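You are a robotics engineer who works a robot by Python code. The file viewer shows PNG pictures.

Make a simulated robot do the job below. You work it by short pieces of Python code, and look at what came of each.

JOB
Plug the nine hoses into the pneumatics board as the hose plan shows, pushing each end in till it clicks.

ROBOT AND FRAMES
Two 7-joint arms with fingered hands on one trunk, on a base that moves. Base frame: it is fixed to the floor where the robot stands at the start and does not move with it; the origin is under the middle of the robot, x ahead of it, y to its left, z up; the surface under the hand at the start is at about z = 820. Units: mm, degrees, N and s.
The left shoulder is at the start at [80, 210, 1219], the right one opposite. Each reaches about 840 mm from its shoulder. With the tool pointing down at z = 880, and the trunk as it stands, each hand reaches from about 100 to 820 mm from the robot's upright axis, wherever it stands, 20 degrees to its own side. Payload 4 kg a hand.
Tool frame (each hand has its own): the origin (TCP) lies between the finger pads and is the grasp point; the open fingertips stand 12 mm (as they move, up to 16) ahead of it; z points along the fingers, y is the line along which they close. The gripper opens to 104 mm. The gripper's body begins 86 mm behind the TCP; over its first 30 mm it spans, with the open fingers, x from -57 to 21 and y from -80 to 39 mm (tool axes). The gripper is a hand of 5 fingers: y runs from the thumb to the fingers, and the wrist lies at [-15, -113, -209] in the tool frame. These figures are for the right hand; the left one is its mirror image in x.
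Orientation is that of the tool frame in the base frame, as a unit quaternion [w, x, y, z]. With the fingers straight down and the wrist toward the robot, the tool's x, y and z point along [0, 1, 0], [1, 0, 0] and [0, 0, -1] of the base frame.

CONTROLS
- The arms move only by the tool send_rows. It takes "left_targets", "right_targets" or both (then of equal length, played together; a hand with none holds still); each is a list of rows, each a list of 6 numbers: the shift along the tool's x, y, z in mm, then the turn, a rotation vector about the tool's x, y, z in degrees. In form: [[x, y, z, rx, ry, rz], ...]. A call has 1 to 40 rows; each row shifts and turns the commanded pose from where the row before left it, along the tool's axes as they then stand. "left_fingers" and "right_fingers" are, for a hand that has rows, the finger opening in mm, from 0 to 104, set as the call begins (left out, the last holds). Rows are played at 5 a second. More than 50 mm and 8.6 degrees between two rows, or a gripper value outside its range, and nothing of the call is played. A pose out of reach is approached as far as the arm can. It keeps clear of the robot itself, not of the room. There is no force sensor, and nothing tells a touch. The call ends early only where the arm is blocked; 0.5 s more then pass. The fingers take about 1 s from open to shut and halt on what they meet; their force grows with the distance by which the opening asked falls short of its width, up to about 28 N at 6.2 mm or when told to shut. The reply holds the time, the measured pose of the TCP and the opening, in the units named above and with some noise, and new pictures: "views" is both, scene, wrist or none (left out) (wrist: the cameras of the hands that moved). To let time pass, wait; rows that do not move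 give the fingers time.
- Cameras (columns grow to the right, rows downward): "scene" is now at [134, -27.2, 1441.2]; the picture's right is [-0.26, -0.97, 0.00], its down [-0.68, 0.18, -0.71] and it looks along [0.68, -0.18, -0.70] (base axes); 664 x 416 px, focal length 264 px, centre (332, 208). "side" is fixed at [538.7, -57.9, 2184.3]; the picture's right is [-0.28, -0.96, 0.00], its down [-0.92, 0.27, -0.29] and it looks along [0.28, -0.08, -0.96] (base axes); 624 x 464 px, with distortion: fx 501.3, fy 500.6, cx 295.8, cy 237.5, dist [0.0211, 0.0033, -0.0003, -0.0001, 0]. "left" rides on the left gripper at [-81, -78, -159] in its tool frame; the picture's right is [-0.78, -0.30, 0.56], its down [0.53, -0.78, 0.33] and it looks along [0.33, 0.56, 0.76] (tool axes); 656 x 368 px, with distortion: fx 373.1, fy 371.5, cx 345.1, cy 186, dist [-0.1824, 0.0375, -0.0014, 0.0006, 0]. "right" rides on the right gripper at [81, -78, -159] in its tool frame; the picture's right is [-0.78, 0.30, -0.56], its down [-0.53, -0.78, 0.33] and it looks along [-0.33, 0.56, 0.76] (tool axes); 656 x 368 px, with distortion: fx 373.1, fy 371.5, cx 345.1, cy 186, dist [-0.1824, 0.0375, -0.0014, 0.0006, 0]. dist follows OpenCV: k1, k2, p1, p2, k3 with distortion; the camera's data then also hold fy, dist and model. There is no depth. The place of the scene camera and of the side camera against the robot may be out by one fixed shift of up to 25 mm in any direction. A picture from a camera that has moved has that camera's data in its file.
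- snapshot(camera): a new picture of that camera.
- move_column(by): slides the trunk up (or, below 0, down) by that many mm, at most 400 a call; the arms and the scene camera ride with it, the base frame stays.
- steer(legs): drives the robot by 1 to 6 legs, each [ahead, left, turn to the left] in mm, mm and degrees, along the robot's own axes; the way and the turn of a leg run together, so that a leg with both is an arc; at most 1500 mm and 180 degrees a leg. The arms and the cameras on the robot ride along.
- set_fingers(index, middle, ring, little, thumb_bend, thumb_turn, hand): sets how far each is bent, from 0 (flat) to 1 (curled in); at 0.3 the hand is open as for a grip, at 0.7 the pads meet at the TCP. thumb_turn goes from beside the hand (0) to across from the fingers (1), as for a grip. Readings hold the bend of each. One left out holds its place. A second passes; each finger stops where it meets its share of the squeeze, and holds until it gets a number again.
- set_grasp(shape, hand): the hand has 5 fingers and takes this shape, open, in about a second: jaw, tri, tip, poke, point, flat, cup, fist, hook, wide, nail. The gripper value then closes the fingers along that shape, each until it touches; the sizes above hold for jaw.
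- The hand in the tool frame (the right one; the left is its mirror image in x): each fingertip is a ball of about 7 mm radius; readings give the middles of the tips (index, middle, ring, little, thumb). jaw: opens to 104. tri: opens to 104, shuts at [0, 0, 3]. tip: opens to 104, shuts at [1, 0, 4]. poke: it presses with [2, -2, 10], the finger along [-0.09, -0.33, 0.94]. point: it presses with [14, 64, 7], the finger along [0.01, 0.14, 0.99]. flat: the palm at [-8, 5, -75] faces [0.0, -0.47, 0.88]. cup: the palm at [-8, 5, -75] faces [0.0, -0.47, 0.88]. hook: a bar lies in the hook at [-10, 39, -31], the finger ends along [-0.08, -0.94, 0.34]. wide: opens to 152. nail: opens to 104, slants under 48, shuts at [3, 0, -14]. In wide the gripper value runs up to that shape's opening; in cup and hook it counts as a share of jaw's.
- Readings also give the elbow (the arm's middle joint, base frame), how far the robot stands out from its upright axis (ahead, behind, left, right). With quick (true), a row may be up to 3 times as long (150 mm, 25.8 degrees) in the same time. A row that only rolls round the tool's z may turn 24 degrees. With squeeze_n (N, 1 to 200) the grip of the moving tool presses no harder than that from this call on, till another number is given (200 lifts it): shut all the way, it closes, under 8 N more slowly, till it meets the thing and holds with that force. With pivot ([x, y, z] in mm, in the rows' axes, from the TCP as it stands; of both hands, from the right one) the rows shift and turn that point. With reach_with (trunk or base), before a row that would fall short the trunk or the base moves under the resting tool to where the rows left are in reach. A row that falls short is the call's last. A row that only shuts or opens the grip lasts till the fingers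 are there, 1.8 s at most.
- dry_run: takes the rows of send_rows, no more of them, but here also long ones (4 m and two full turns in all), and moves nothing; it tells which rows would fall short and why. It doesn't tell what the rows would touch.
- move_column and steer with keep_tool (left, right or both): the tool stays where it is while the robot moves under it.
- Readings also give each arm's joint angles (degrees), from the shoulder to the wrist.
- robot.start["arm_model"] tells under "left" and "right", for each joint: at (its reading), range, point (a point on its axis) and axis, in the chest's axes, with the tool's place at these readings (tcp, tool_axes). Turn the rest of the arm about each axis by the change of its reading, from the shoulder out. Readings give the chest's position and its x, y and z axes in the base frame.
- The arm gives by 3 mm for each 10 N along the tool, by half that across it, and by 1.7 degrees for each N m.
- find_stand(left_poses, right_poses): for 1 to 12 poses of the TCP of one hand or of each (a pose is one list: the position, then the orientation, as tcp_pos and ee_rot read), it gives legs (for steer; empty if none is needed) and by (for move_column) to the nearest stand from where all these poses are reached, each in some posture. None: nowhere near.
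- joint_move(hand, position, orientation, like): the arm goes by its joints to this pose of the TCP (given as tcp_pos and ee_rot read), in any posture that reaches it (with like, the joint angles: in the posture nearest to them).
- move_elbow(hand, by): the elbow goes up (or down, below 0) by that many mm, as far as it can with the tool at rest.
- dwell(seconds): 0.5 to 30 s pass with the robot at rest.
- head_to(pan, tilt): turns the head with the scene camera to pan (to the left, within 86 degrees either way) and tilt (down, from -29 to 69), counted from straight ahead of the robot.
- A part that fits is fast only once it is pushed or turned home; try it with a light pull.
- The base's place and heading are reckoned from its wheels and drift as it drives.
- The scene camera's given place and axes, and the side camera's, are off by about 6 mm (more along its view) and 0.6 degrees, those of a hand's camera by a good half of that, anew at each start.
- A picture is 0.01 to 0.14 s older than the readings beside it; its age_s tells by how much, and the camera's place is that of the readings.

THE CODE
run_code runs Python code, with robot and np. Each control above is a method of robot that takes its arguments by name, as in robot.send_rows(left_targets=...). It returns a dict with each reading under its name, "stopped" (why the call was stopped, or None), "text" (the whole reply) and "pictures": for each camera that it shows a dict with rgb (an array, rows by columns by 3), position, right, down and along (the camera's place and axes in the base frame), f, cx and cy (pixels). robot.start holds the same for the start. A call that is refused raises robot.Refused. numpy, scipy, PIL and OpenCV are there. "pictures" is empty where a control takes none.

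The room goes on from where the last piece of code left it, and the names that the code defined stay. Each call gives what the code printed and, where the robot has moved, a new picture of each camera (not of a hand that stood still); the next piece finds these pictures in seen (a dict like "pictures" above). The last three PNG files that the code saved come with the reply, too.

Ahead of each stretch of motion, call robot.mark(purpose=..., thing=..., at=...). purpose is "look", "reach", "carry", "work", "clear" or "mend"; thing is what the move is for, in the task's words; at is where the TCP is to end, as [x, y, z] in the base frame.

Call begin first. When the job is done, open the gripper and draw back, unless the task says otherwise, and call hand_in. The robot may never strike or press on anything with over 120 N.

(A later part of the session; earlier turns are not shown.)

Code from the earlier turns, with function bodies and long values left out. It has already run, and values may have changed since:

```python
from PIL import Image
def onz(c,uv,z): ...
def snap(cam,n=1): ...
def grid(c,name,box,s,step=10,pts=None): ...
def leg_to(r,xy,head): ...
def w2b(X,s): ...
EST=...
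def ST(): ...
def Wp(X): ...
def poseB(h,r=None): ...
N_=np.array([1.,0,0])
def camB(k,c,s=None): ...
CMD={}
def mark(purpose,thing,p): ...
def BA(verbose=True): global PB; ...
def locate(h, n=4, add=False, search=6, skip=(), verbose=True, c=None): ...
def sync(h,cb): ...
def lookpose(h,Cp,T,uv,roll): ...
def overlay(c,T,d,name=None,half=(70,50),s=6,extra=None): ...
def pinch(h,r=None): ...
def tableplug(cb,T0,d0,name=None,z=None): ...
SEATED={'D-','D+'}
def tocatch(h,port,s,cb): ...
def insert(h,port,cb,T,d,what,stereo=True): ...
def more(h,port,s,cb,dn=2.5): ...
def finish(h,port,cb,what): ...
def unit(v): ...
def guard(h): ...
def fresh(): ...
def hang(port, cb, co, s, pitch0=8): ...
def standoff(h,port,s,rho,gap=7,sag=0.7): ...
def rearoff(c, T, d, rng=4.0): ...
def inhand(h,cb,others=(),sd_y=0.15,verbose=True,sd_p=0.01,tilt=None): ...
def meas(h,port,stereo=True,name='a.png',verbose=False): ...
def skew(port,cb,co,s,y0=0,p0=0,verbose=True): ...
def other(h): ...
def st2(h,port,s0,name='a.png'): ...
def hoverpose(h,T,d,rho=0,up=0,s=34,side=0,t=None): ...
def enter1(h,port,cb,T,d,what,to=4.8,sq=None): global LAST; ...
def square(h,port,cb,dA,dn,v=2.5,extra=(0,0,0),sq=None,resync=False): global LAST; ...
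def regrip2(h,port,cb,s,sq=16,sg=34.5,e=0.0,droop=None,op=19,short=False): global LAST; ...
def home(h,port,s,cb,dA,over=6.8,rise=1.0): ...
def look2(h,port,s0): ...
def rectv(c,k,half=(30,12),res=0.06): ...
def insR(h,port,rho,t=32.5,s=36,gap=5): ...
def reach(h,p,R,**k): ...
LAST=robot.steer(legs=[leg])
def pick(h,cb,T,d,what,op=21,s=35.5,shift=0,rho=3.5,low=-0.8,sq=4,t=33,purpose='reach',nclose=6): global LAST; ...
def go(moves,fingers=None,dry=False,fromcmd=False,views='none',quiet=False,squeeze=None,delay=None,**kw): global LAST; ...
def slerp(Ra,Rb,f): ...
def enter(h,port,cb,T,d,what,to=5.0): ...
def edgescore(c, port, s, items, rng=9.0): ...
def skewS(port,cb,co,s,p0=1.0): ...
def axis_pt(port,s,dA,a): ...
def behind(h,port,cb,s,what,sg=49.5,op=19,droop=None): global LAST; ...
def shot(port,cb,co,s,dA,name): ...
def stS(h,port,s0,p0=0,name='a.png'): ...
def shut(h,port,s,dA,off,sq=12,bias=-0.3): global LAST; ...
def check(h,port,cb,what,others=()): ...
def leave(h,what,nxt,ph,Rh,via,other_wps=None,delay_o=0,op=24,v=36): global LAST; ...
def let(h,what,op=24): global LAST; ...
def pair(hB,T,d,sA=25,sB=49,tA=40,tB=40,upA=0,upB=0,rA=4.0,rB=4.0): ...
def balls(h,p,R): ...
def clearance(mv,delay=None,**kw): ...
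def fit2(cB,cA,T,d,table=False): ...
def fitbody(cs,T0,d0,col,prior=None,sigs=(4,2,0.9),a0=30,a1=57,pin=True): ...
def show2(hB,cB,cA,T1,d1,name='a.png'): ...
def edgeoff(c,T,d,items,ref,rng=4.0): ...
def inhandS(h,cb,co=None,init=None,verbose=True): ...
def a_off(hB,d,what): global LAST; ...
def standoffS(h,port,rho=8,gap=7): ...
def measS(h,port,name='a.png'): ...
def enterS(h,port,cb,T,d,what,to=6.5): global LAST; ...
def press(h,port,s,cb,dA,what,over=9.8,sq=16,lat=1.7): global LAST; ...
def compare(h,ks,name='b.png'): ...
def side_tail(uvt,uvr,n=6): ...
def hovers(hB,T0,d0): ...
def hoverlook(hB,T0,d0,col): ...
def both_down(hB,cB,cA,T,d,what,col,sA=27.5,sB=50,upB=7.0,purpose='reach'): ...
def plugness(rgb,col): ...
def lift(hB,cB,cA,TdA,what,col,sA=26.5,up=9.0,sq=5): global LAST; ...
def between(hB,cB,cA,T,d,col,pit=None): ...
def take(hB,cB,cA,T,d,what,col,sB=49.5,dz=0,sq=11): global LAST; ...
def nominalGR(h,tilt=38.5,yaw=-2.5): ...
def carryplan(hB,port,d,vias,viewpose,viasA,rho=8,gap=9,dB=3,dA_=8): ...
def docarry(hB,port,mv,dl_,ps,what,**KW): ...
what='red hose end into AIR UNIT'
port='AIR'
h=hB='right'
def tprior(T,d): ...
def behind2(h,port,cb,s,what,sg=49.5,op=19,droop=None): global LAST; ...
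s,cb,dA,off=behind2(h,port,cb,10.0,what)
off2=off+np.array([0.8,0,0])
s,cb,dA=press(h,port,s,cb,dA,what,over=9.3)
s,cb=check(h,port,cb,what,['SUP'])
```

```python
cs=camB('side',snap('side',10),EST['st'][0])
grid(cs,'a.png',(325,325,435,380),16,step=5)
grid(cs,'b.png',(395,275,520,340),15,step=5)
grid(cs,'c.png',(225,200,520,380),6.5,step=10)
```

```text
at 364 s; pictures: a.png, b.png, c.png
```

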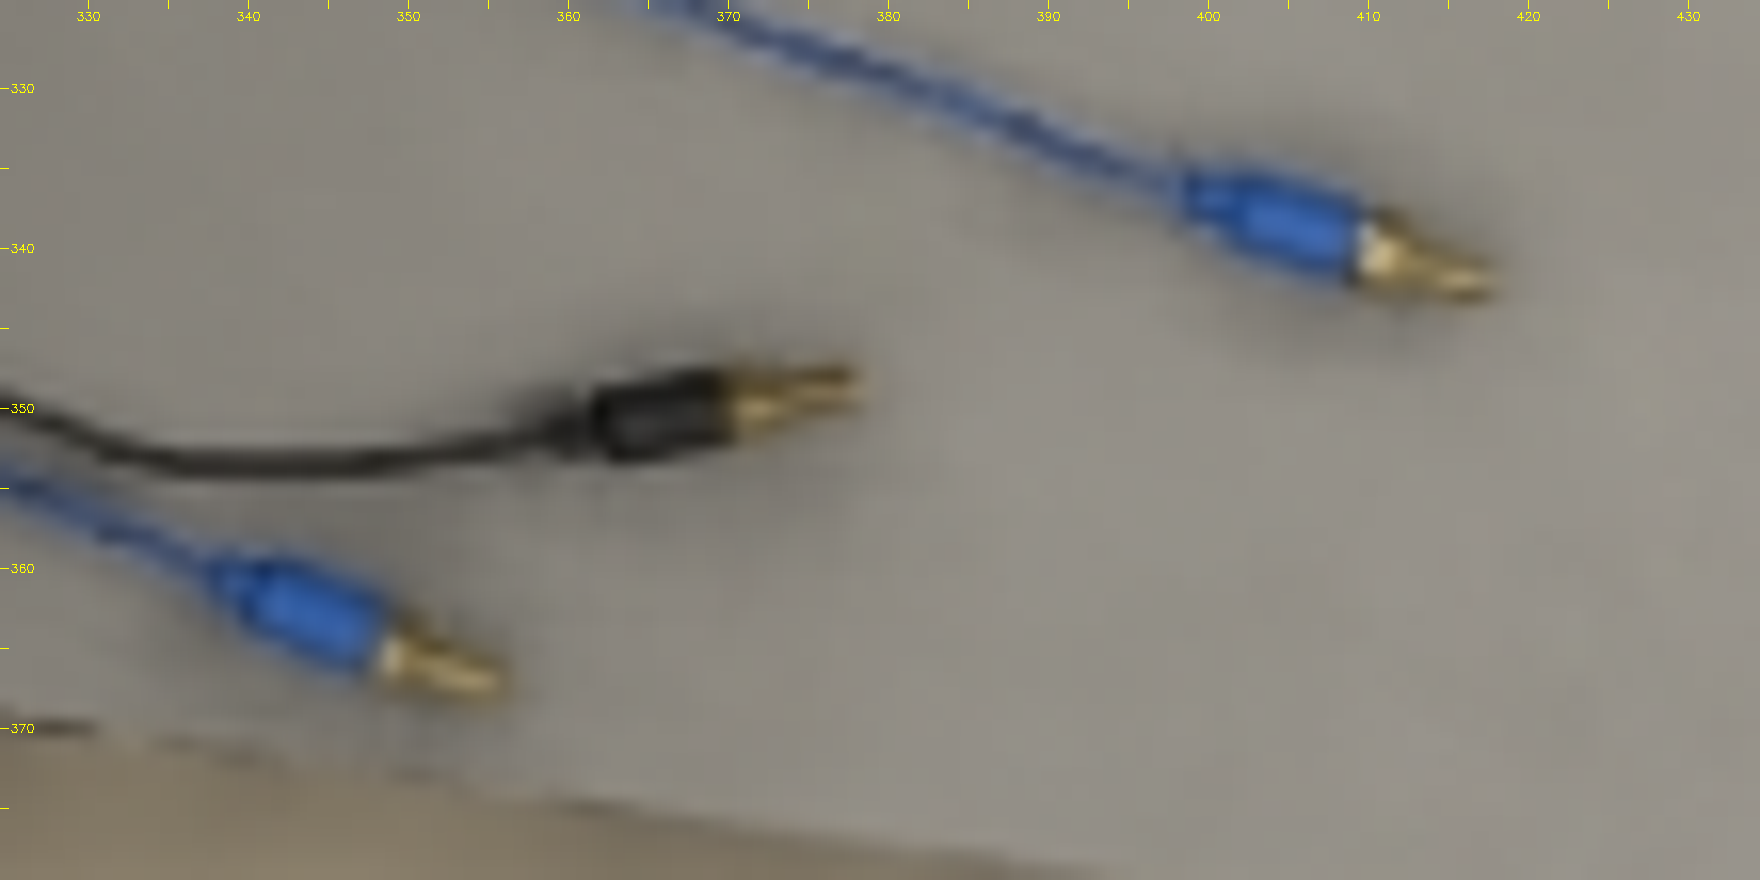

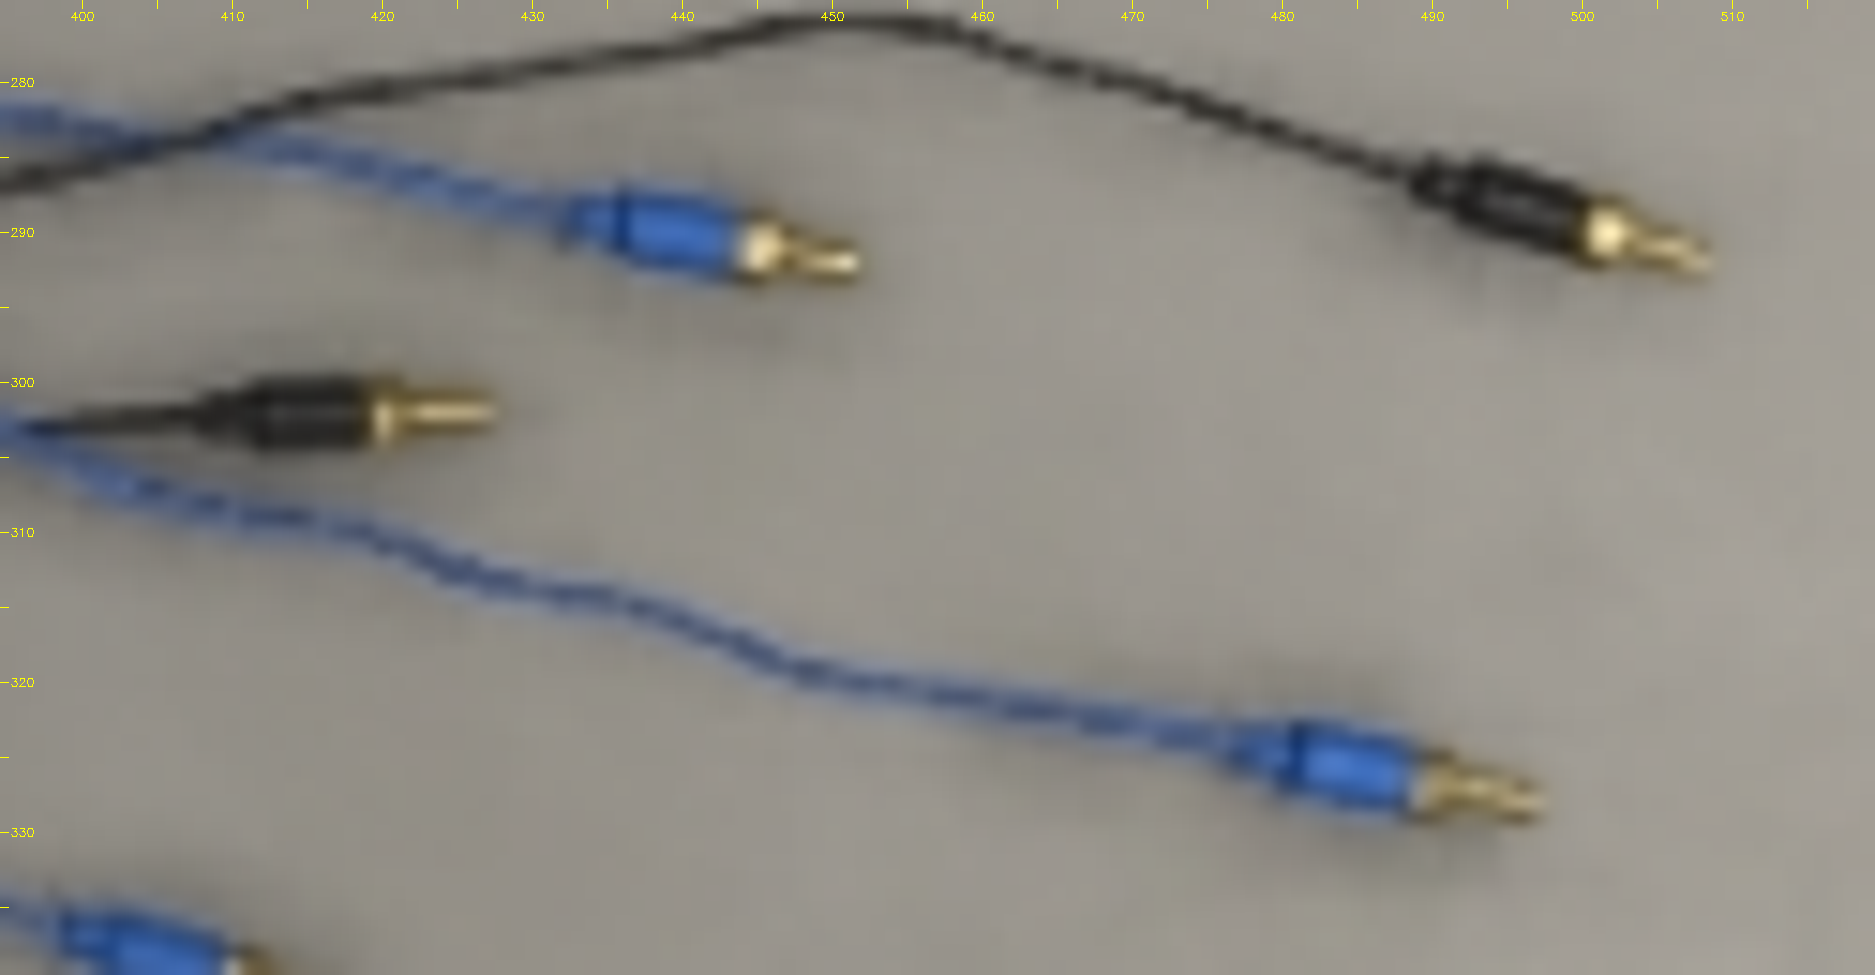

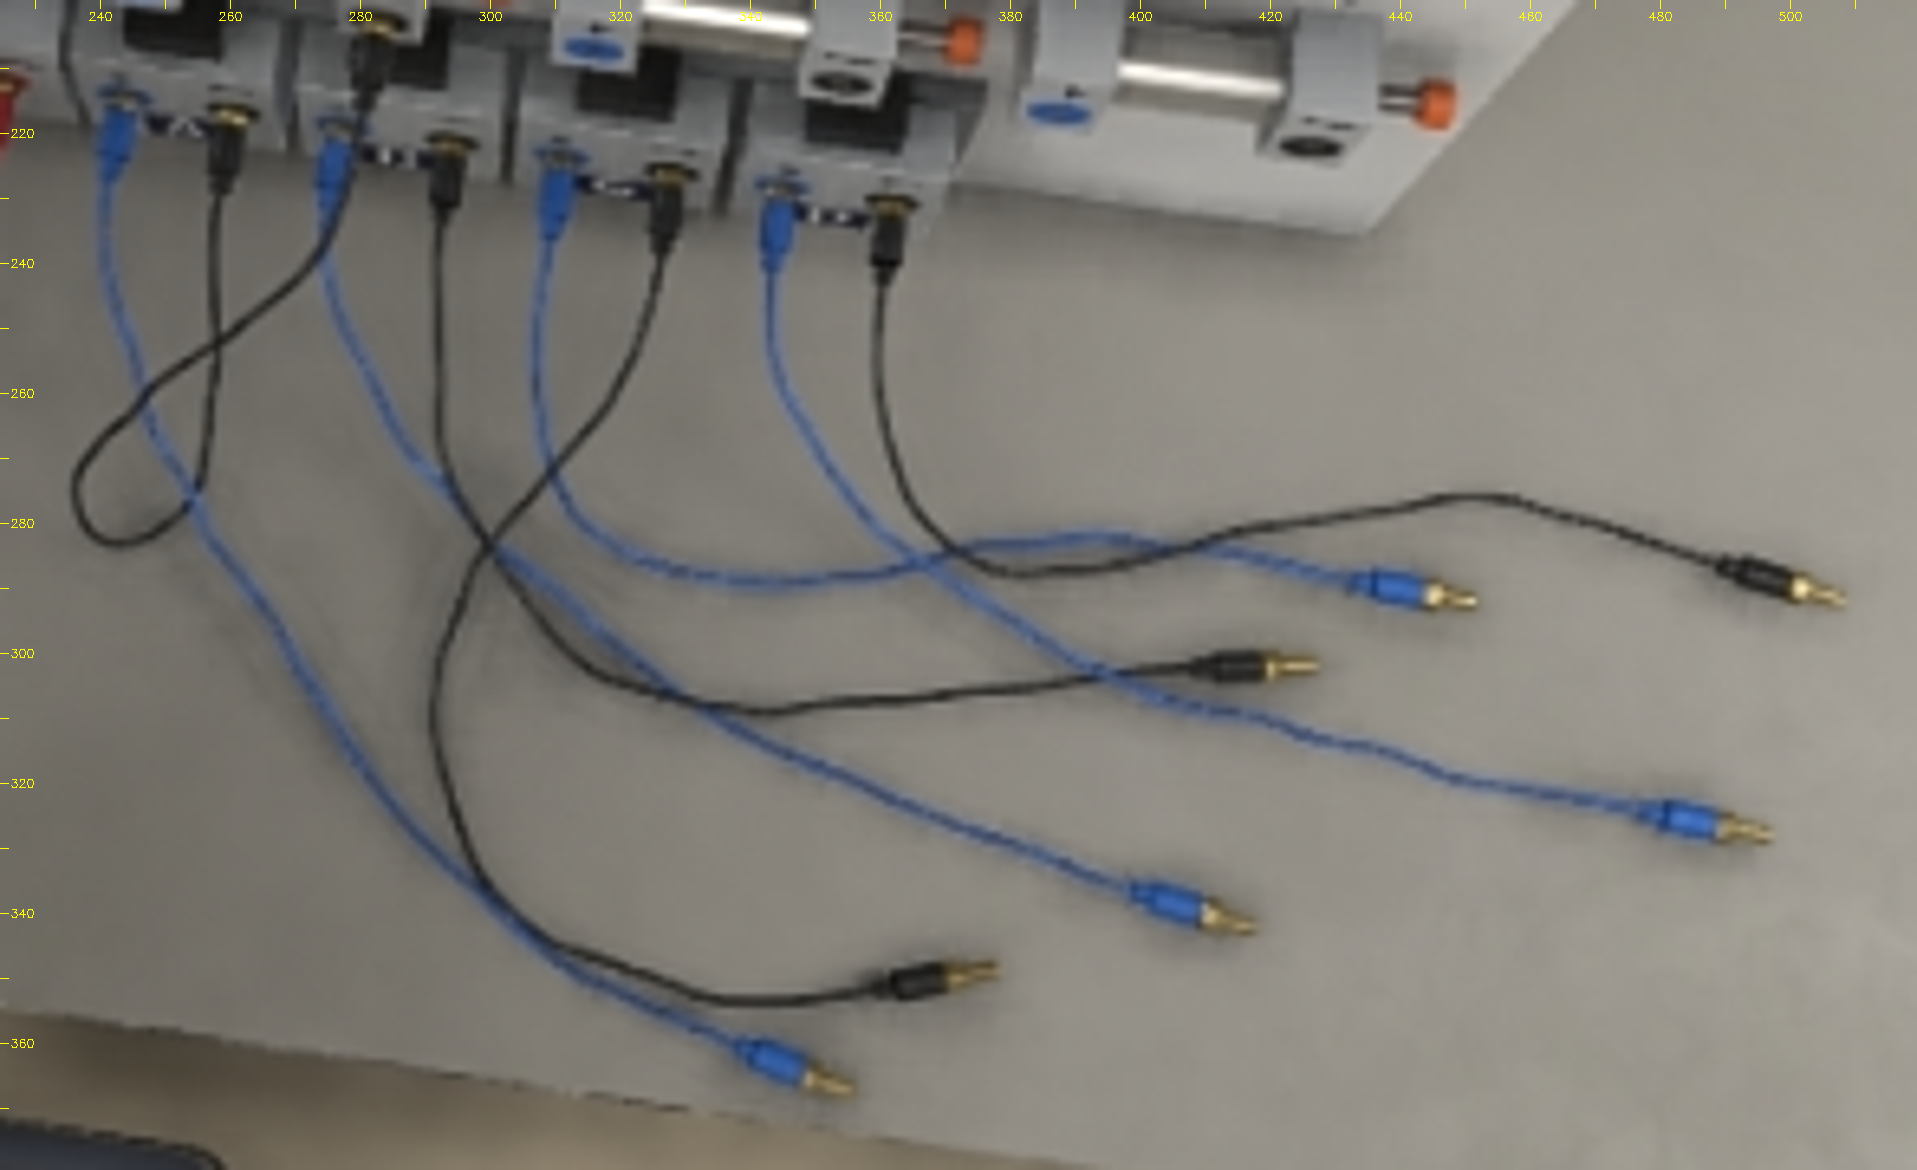

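```python
TL={}
for k,a,b in [('S+',(356.2,367.3),(337.7,360.3)),('E-',(378.2,348.3),(358.5,351.6)),('U+',(417.7,342.2),(398.5,336.4)),('U-',(427.6,302),(408,302.4)),('E+',(451.8,292),(432.5,288.8)),('P+',(497.5,328),(477.5,324.4)),('P-',(508.6,291.7),(488.7,286.4))]:
    A_,B_=onz(cs,a,827.7),onz(cs,b,827.7); TL[k]=(A_,unit(A_-B_)); print(k,A_,np.degrees(np.arctan2(*TL[k][1][[1,0]])).round(1),np.linalg.norm(A_-B_).round(1))
nominalGR('left')
import time; t0=time.time()
for k in TL:
    (pA,RA),(pB,RB)=pair('left',*TL[k],sA=27.5,sB=50,upA=-0.3,upB=7)
    print(k)
    for bl in (442,350,250,150,50,-50,-150):
        dl=bl-442; ins=[]
        for rho in (8,20):
            ps,Rs=standoffS('left',k,rho,-20); ins.append(reach('left',ps,Rs,dl=dl))
        print('   base',bl,'A',reach('right',pA,RA,dl=dl),'B',reach('left',pB,RB,dl=dl),'ins',ins)
print(time.time()-t0)
```

```text
S+ [599.73  34.92 827.7 ] -102.1 51.3
E- [656.72 -17.67 827.7 ] -72.5 53.3
U+ [ 687.76 -120.23  827.7 ] -98.6 52.4
U- [ 799.46 -139.3   827.7 ] -80.5 53.5
E+ [ 836.67 -203.03  827.7 ] -91.4 52.8
P+ [ 756.23 -328.88  827.7 ] -92.0 53.2
P- [ 859.92 -356.42  827.7 ] -97.4 54.6
S+
   base 442 A 30 B 61 ins [22, 26]
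   base 350 A 38 B 63 ins [27, 29]
   base 250 A 28 B 46 ins [31, 30]
   base 150 A 24 B 34 ins [32, 29]
   base 50 A 27 B 29 ins [33, 27]
   base -50 A 38 B 31 ins [34, 26]
   base -150 A 49 B 9 ins [38, 30]
E-
   base 442 A 13 B 25 ins [27, 29]
   base 350 A 22 B 47 ins [30, 30]
   base 250 A 32 B 44 ins [32, 29]
   base 150 A 42 B 43 ins [33, 27]
   base 50 A 38 B 31 ins [34, 26]
   base -50 A 41 B 25 ins [37, 29]
   base -150 A 50 B 27 ins [44, 37]
U+
   base 442 A 19 B -1 ins [-1, -1]
   base 350 A 20 B 25 ins [-1, -1]
   base 250 A 31 B 59 ins [-1, -1]
   base 150 A 41 B 65 ins [3, 24]
   base 50 A 36 B 50 ins [25, 27]
   base -50 A 34 B 42 ins [29, 29]
   base -150 A 40 B 41 ins [32, 29]
U-
   base 442 A -1 B -1 ins [-1, -1]
   base 350 A 17 B -1 ins [-1, -1]
   base 250 A 27 B 33 ins [-1, -1]
   base 150 A 30 B 62 ins [-1, -1]
   base 50 A 37 B 64 ins [9, 24]
   base -50 A 47 B 54 ins [25, 28]
   base -150 A 58 B 49 ins [29, 30]
E+
   base 442 A -1 B -1 ins [30, 30]
   base 350 A -1 B -1 ins [32, 29]
   base 250 A 34 B -1 ins [33, 27]
   base 150 A 37 B 33 ins [34, 26]
   base 50 A 42 B 57 ins [37, 28]
   base -50 A 50 B 65 ins [43, 36]
   base -150 A 59 B 58 ins [32, 14]
P+
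   base 442 A -1 B -1 ins [-1, -1]
   base 350 A -1 B -1 ins [-1, 15]
   base 250 A -1 B -1 ins [23, 27]
   base 150 A 24 B -1 ins [28, 29]
   base 50 A 25 B 46 ins [31, 30]
   base -50 A 30 B 67 ins [32, 28]
   base -150 A 41 B 60 ins [33, 26]
P-
   base 442 A -1 B -1 ins [-1, -1]
   base 350 A -1 B -1 ins [-1, -1]
   base 250 A -1 B -1 ins [-1, 18]
   base 150 A 11 B -1 ins [23, 27]
   base 50 A 40 B -1 ins [29, 29]
   base -50 A 44 B 34 ins [31, 30]
   base -150 A 51 B 55 ins [32, 28]
25.462191104888916
at 364 s; pictures: none, as the robot has not moved
```

```python
print(LAST['text'][:1500])
for k in ('E+','E-','S+','P+','P-','U+','U-'):
    print(k)
    for off_ in ((-220,-320,125),(-250,-420,140),(-270,-520,160)):
        pv_,Rv_=lookpose('right',PB[k]+off_,PB[k]-25*N_,(190,130),10)
        print('   ',off_,pv_.round(0),[reach('right',pv_,Rv_,dl=bl-442) for bl in (200,100,0,-60)])
```

```text
t: 364.2
left_tcp_pos: [1114.7, 348.8, 952.6]
left_ee_rot: [0.331, 0.91, 0.236, -0.079]
left_gripper_width: 21.9
left_shape: tip
left_bend: [0.61, 0.93, 0.95, 0.96, 0.61, 1.0]
left_fingertips: [[-0.3, 18.0, 4.5], [9.2, -4.5, -46.5], [25.0, -7.0, -55.4], [35.8, -8.8, -61.8], [-0.1, -17.9, 2.3]]
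left_joint angles: [37.0, 39.0, 7.0, 61.6, 70.0, -93.3, -62.2]
left_elbow: [791.6, 467.2, 975.6]
right_tcp_pos: [1069.1, 114.7, 910.0]
right_ee_rot: [-0.064, 0.877, -0.339, 0.335]
right_gripper_width: 2.0
right_shape: tip
right_bend: [0.68, 1.0, 1.0, 1.0, 0.69, 1.0]
right_fingertips: [[0.9, 9.0, 4.2], [-8.7, -2.5, -58.8], [-24.4, -4.0, -65.7], [-36.4, -6.0, -70.1], [-1.7, -8.3, 3.9]]
right_joint angles: [-47.5, 68.4, 22.1, 21.5, -55.7, -87.1, 159.6]
right_elbow: [694.3, 163.2, 1094.2]
right joints allow a turn about the tool's z of: [20.0, -330.0]
trunk travel left (down, up): [-594.0, 246.0]
robot x, y, heading: [459.6, 273.6, -24.7]
stands out: [633.0, 270.0, 573.0, 299.0]
chest position: [467.3, 276.0, 1218.6]
chest axes: [[0.9091, -0.4166, -0.0037], [0.4166, 0.9091, -0.0016], [0.0041, -0.0001, 1.0]]
head pan, tilt: [-15.1, 44.7]
E+
    (-220, -320, 125) [ 871.  308. 1055.] [59, 70, 58, 42]
    (-250, -420, 140) [ 838.  219. 1075.] [48, 53, 64, 71]
    (-270, -520, 160) [ 814.  127. 1097.] [45, 44, 49, 55]
E-
    (-220, -320, 125) [ 871.  214. 1055.] [54, 59, 70, 65]
    (-250, -420, 140) [ 838.  125. 1075.] [49, 48, 53, 59]
    (-270, -520, 160) [ 814.   33. 1097.] [38, 45, 44, 46]
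S+
    (-220, -320, 125) [ 871.  132. 1055.] [55, 54, 61, 67]
    (-250, -420, 140) [ 838.   43. 1075.] [42, 48, 48, 51]
    (-270, -520, 160) [ 814.  -49. 1097.] [31, 39, 44, 44]
P+
    (-220, -320, 125) [ 871.  -44. 1055.] [38, 48, 54, 54]
    (-250, -420, 140) [ 838. -133. 1075.] [27, 35, 45, 49]
    (-270, -520, 160) [ 814. -225. 1097.] [14, 24, 33, 38]
P-
    (-220, -320, 125) [ 871. -138. 1055.] [30, 39, 49, 55]
    (-250, -420, 140) [ 838. -227. 1075.] [17, 27, 36, 41]
    (-270, -520, 160) [ 814. -319. 1097.] [-1, 15, 25, 30]
U+
    (-220, -320, 125) [ 871. -220. 1055.] [22, 32, 41, 47]
    (-250, -420, 140) [ 838. -309. 1075.] [-1, 19, 29, 34]
    (-270, -520, 160) [ 814. -401. 1097.] [-1, -1, 17, 23]
U-
    (-220, -320, 125) [ 871. -314. 1055.] [-1, 22, 32, 37]
    (-250, -420, 140) [ 838. -403. 1075.] [-1, -1, 20, 26]
    (-270, -520, 160) [ 814. -495. 1097.] [-1, -1, -1, 13]
at 364 s; pictures: none, as the robot has not moved
```

```python
sc=camB('scene',snap('scene',4),ST()); grid(sc,'a.png',(380,230,664,416),6,step=10)
for uv in ((480,352),(560,310),(500,322)): print(onz(sc,uv,0))
print(EST['st'])
```

```text
[ 654.99 -396.17    0.  ]
[ 714.97 -966.56    0.  ]
[ 751.69 -597.81    0.  ]
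{0: array([ 989.98, -126.73,  -24.77]), 1: array([ 993.73, -130.64,  -25.06]), 2: array([ 993.53, -130.58,  -25.04])}
at 364 s; pictures: a.png
```

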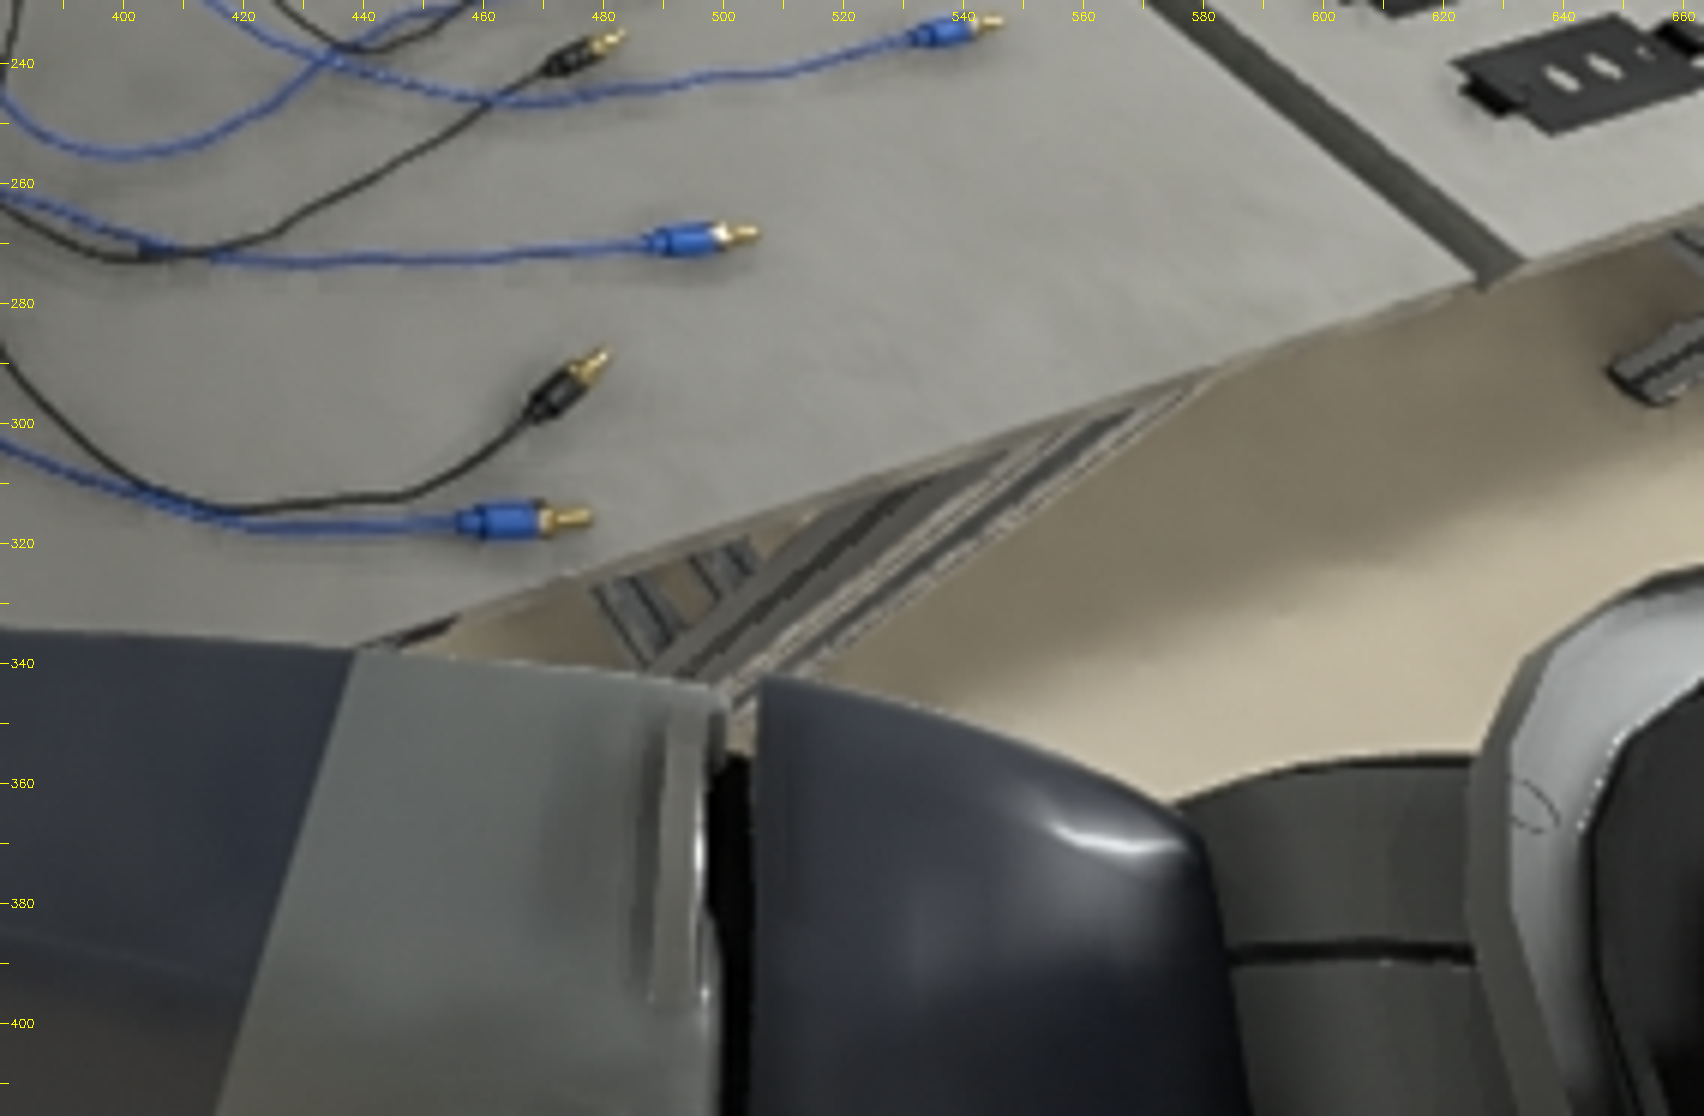

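```python
hB='left'; T0,d0=TL['E-']; (hA_,RA),(hB_,RB)=hovers(hB,T0,d0)
x,y,hd=LAST['robot x, y, heading']; b=w2b([x,y,0],ST()); print(b,hd-ST()[2])
shift=np.array([0,-55-b[1],0]); print(shift)
preA=hA_-shift+[10,-12,55]; preB=hB_-shift+[10,12,55]
sv={k:CMD[k] for k in CMD}
p,R=CMD['right']; CMD['right']=(p+[-20,0,34],R); pL,RL=CMD['left']
mv={'right':[(np.array([830,520,975.]),slerp(R,RA,0.3)),(preA+[45,-5,30],slerp(R,RA,0.85)),(preA,RA)],
    'left':[(np.array([760,720,965.]),slerp(RL,RB,0.55)),(preB+[10,45,15],RB),(preB,RB)]}
clearance(mv,{'left':3,'right':0},v=38,w=7.5)
for k in sv: CMD[k]=sv[k]
for hh in mv: print(hh,mv[hh][-1][0],[reach(hh,*w) for w in mv[hh]])
```

```text
[297.18 440.19   0.  ] 0.34154509212023854
[   0.   -495.19    0.  ]
rows 18 hand gap [157, 166, 183, 194, 200, 203, 199, 193, 186, 175, 159, 142, 125, 109, 90, 71, 56, 49, 47] 
  board gap [40, 40, 40, 40, 48, 62, 85, 108, 120, 130, 139, 150, 161, 172, 185, 200, 213, 221, 225]
right [658.72 473.31 931.04] [31, 26, 27]
left [640.27 542.48 929.79] [26, 9, 9]
at 364 s; pictures: none, as the robot has not moved
```

```python
preA=hA_-shift+[42,-10,45]; preB=hB_-shift+[42,10,45]
p,R=CMD['right']; pL,RL=CMD['left']
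mv={'right':[(np.array([830,520,975.]),slerp(R,RA,0.3)),(preA+[45,-5,30],slerp(R,RA,0.85)),(preA,RA)],
    'left':[(np.array([780,720,950.]),slerp(RL,RB,0.55)),(preB+[10,45,8],RB),(preB,RB)]}
print([reach('left',*w) for w in mv['left']],reach('left',hB_,RB,dl=shift[1]),reach('right',hA_,RA,dl=shift[1]))
port='AIR'; let('right',what,op=21)
kw=dict(fromcmd=True,delay={'left':2},v=38,w=7.5)
tx=go(mv,dry=True,**kw); print(tx[:60]); assert tx.startswith('every row')
what='black hose end into EJECTOR -'; col='k'; port='E-'; h=hB='left'
mark('reach',what,hB_)
go(mv,quiet=True,**kw)
cs=camB('side',snap('side',4),EST['st'][0]); grid(cs,'a.png',(60,150,520,464),4,step=20)
```

```text
[29, 16, 15] 17 33
every row is in reach
left fingertips at the last pose, as n
at 370 s; pictures: scene, right, left, side, a.png
```

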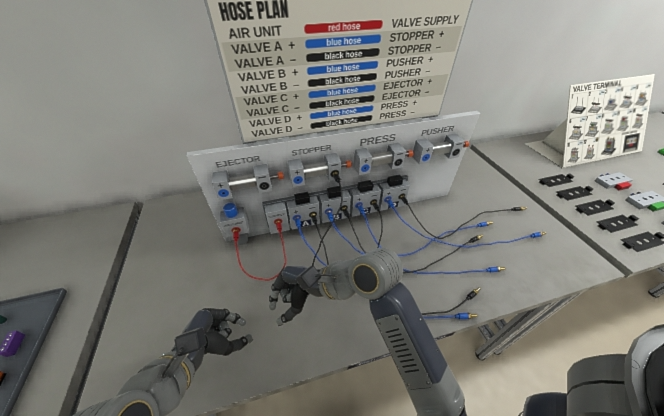

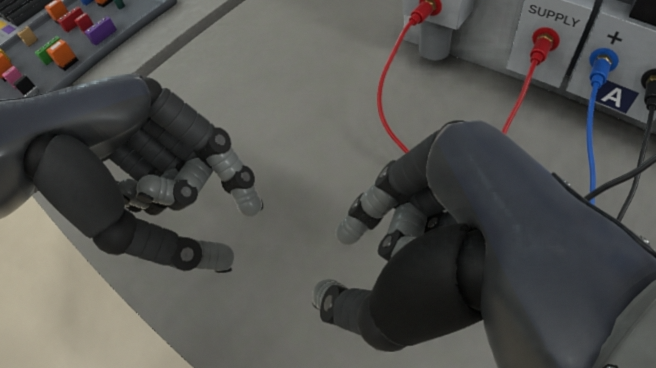

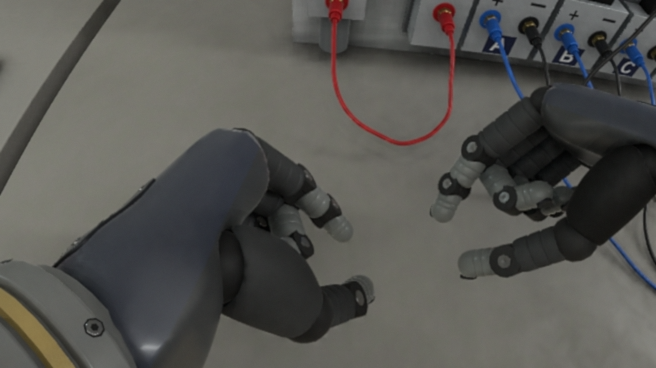

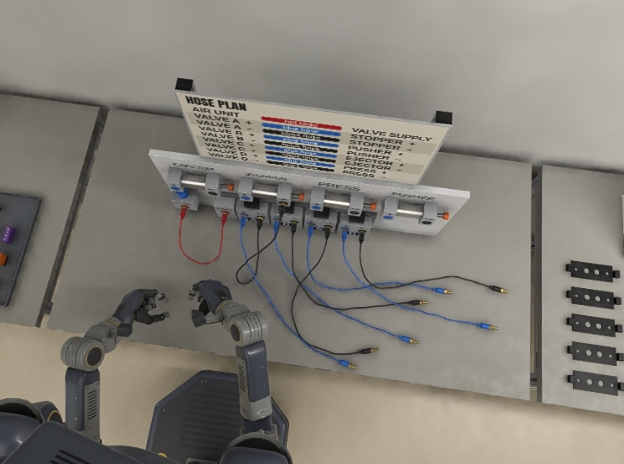

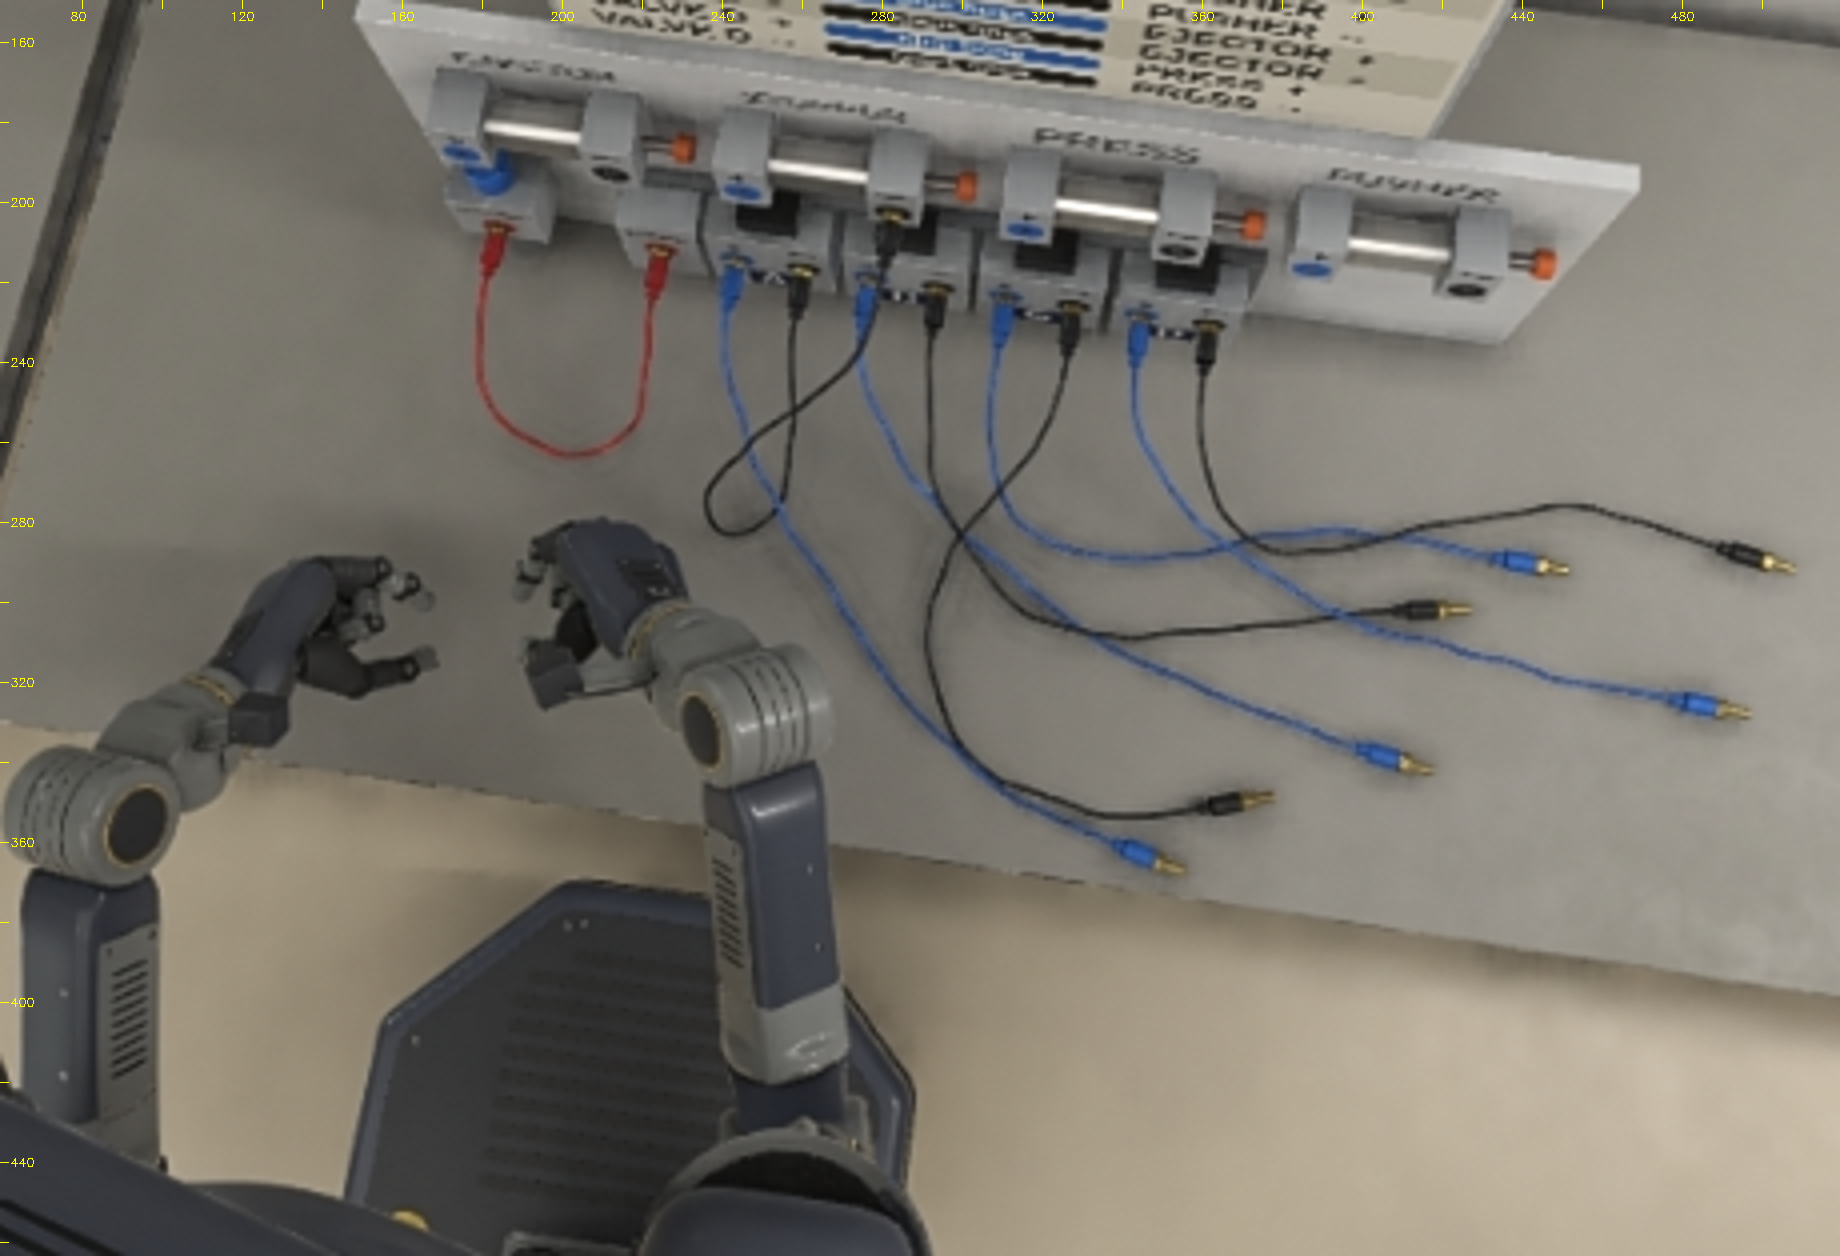

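```python
x,y,hd=LAST['robot x, y, heading']; b=w2b([x,y,0],ST())
leg=leg_to(LAST,Wp(b+shift)[:2],ST()[2]); print(leg)
LAST=robot.steer(legs=[leg]); print(LAST['stopped'],LAST['robot x, y, heading'])
EST['st'][3]=EST['st'][2].copy(); STAND=3
for k in ('scene','left','right'): locate(k,add=False,search=14)
```

```text
[-1.4759283637034886, -495.18624416702613, -0.34154509212023854]
None [256.7, -180.9, -24.0]
scene ports ['E-', 'S+', 'S-', 'P+', 'P-', 'U+', 'U-', 'A+', 'A-', 'B+', 'B-', 'C+', 'C-', 'D+', 'D-', 'SUP', 'AIR'] corr [ 1.28  0.94 -1.22 -0.08 -0.06  0.08] rms 0.51
left no ports
right no ports
at 373 s; pictures: scene, right, left, side
```

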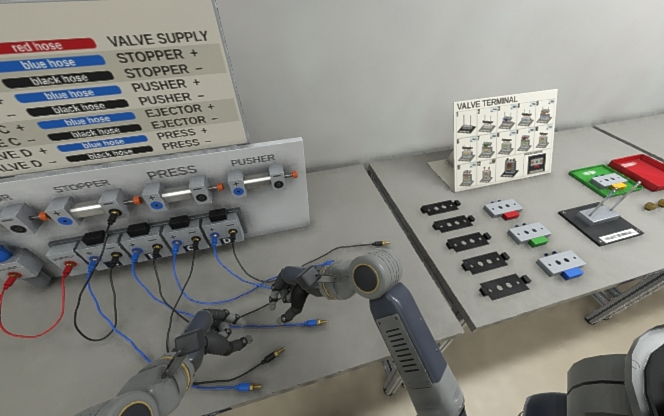

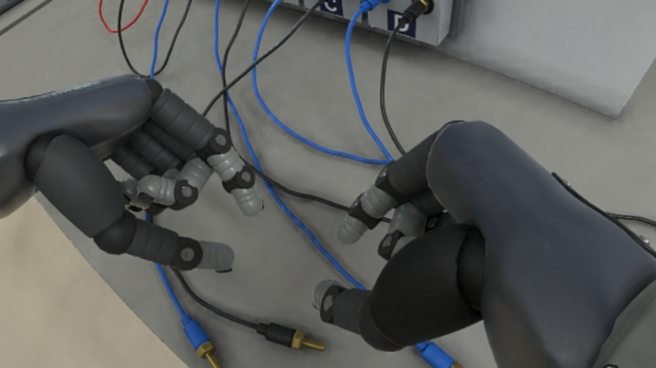

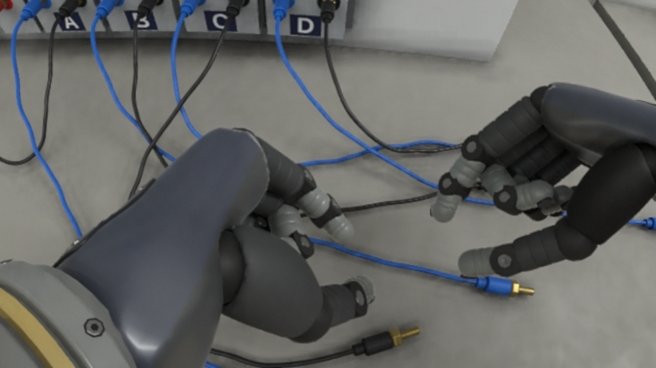

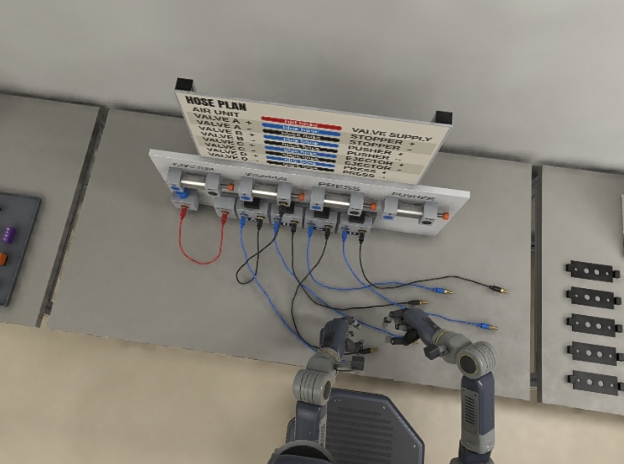

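```python
c_=locate('scene',n=10,add=True,search=8,skip=tuple(SEATED))
BA()
for k in ('left','right'): CMD[k]=poseB(k)
x,y,hd=LAST['robot x, y, heading']; print(w2b([x,y,0],ST()),hd-ST()[2])
cB=locate('left',n=6); cA=locate('right',n=6)
for c in (cB,cA):
    T,d,iB=tableplug(c,T0,d0); print(T,np.degrees(np.arctan2(d[1],d[0])).round(1),iB)
cB,cA,T,d=hoverlook(hB,T0,d0,col)
```

```text
scene ports ['E-', 'S+', 'P+', 'P-', 'U+', 'U-'] corr [ 1.31  0.32 -1.19 -0.14 -0.06  0.07] rms 0.6
rms [0.56, 0.24, 0.42, 0.41, 0.37, 0.54, 0.31, 0.29, 0.27, 0.57, 0.49, 0.27, 0.44, 0.16, 0.17, 0.29, 0.53, 0.46, 0.31, 0.32, 0.44, 0.34]
g [1034.62  904.7    -0.03   -0.01  904.63  175.96   94.03 -159.86   91.99 -107.93    4.13   46.01  827.74]
sd [0.54 0.53 0.08 0.15 0.55 0.07 0.06 0.12 0.04 0.12 0.14 0.03 0.74]
scene [-16.36  -0.19   3.31   0.25   0.85   1.05] [1.12 1.28 0.81 0.1  0.09 0.08]
side [-14.09  -8.25  -1.11  -0.11   0.21  -0.02] [3.11 3.2  1.4  0.16 0.16 0.15]
right [-1.64 -0.8   3.64  0.16  0.18  0.1 ] [0.29 0.32 0.58 0.05 0.05 0.06]
left [ 1.43 -2.65 -7.13 -0.17 -0.    0.08] [0.45 0.43 0.69 0.07 0.07 0.06]
{0: array([ 989.96, -126.73,  -24.78]), 1: array([ 993.74, -130.65,  -25.06]), 2: array([ 993.54, -130.6 ,  -25.04]), 3: array([ 996.05, -130.92,  -24.97])} [0.8  1.01 0.11 0.38 0.38 0.07 0.55 0.59 0.09 1.44 1.74 0.17]
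[302.84 -57.4    0.  ] 0.9680846057105548
left no ports
right no ports
[654.55 -18.19 827.74] -72.3 {'rms': 0.048, 'nuis': array([-0.48,  0.1 ])}
[656.02 -17.93 827.74] -72.0 {'rms': 0.048, 'nuis': array([-0.44,  0.04])}
[654.57 -18.18 827.74] -72.3 {'rms': 0.048, 'nuis': array([-0.49,  0.1 ])} [] []
at 373 s; pictures: a.png
```

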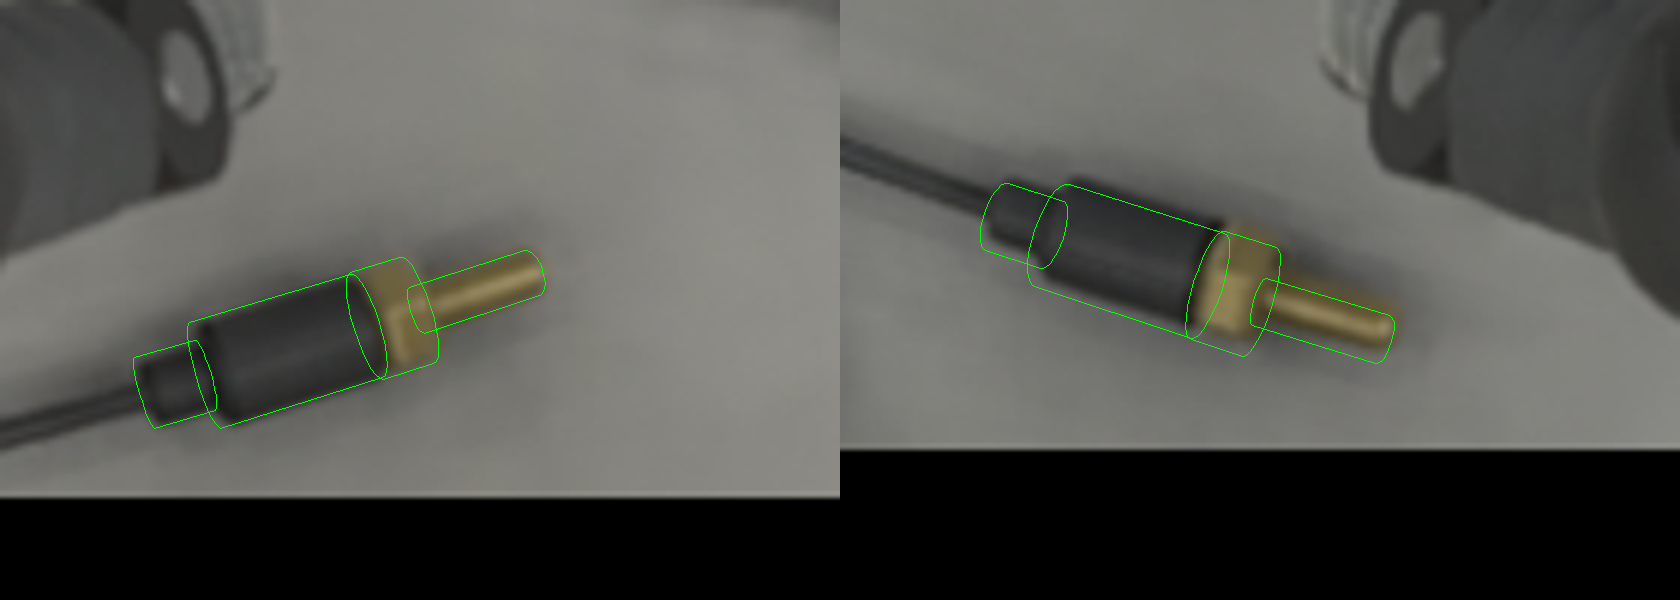

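```python
def both_down(hB,cB,cA,T,d,what,col,sA=27.5,sB=50,upB=7.0,purpose='reach',v=16,far=False):
    hA=other(hB); (pA,RA),(pB,RB)=pair(hB,T,d,sA=sA,sB=sB,upA=-0.3,upB=upB)
    sync(hB,cB); sync(hA,cA); mark(purpose,what,pB)
    mv={hA:[(pA+[0,0,16],RA),(pA,RA)],hB:[(pB+[0,0,14],RB),(pB,RB)]}
    if far: mv[hA].insert(0,(pA+[0,0,40]+8*d,RA)); mv[hB].insert(0,(pB+[0,0,34]-4*d,RB))
    tx=go(mv,fromcmd=True,v=v,dry=True); assert tx.startswith('every row'),tx
    go(mv,fromcmd=True,v=v,quiet=True)
    cB=locate(hB,n=5,verbose=False); cA=locate(hA,n=5,verbose=False); res={}
    for nm,h_,c in (('A',hA,cA),('B',hB,cB)):
        T1,d1,info=tableplug(c,T,d)
        if nm=='A' and info['rms']>0.12:
            T2,d2,i2=fitbody([c],T1,d1,col,prior=tprior,pin=False); print('  body fit',T2-T1,i2)
            if np.linalg.norm(T2-T1)<2.5: T1,d1=T2,d2
        res[nm]=(T1,d1); M=c['p']+c['R']@pinch(h_)[0]; g=(T1-M)@d1
        print(nm,T1,np.degrees(np.arctan2(d1[1],d1[0])).round(1),info,'s %.1f'%g,'off',M-(T1-g*d1),'lag',c['p']-CMD[h_][0],list(c['obs']))
    Image.fromarray(np.hstack([overlay(cB,*res['B'],half=(80,50)),overlay(cA,*res['A'],half=(80,50))])).save('a.png')
    return cB,cA,res
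T=T+[0.7,0.1,0]
cB,cA,res=both_down(hB,cB,cA,T,d,what,col,v=20,far=True)
```

```text
body fit [-0.5  -0.46  0.03] {'rms': 0.129, 'nuis': array([-0.11])}
A [655.49 -19.7  827.74] -72.0 {'rms': 0.22, 'nuis': array([ 0.26, -0.78])} s 28.7 off [-0.55 -0.18  2.56] lag [ 0.53 -1.17  1.91] []
B [655.07 -17.31 827.74] -71.7 {'rms': 0.07, 'nuis': array([-0.26,  0.31])} s 50.6 off [1.4  0.46 7.63] lag [0.07 1.34 0.55] []
at 375 s; pictures: scene, right, left, side, a.png
```

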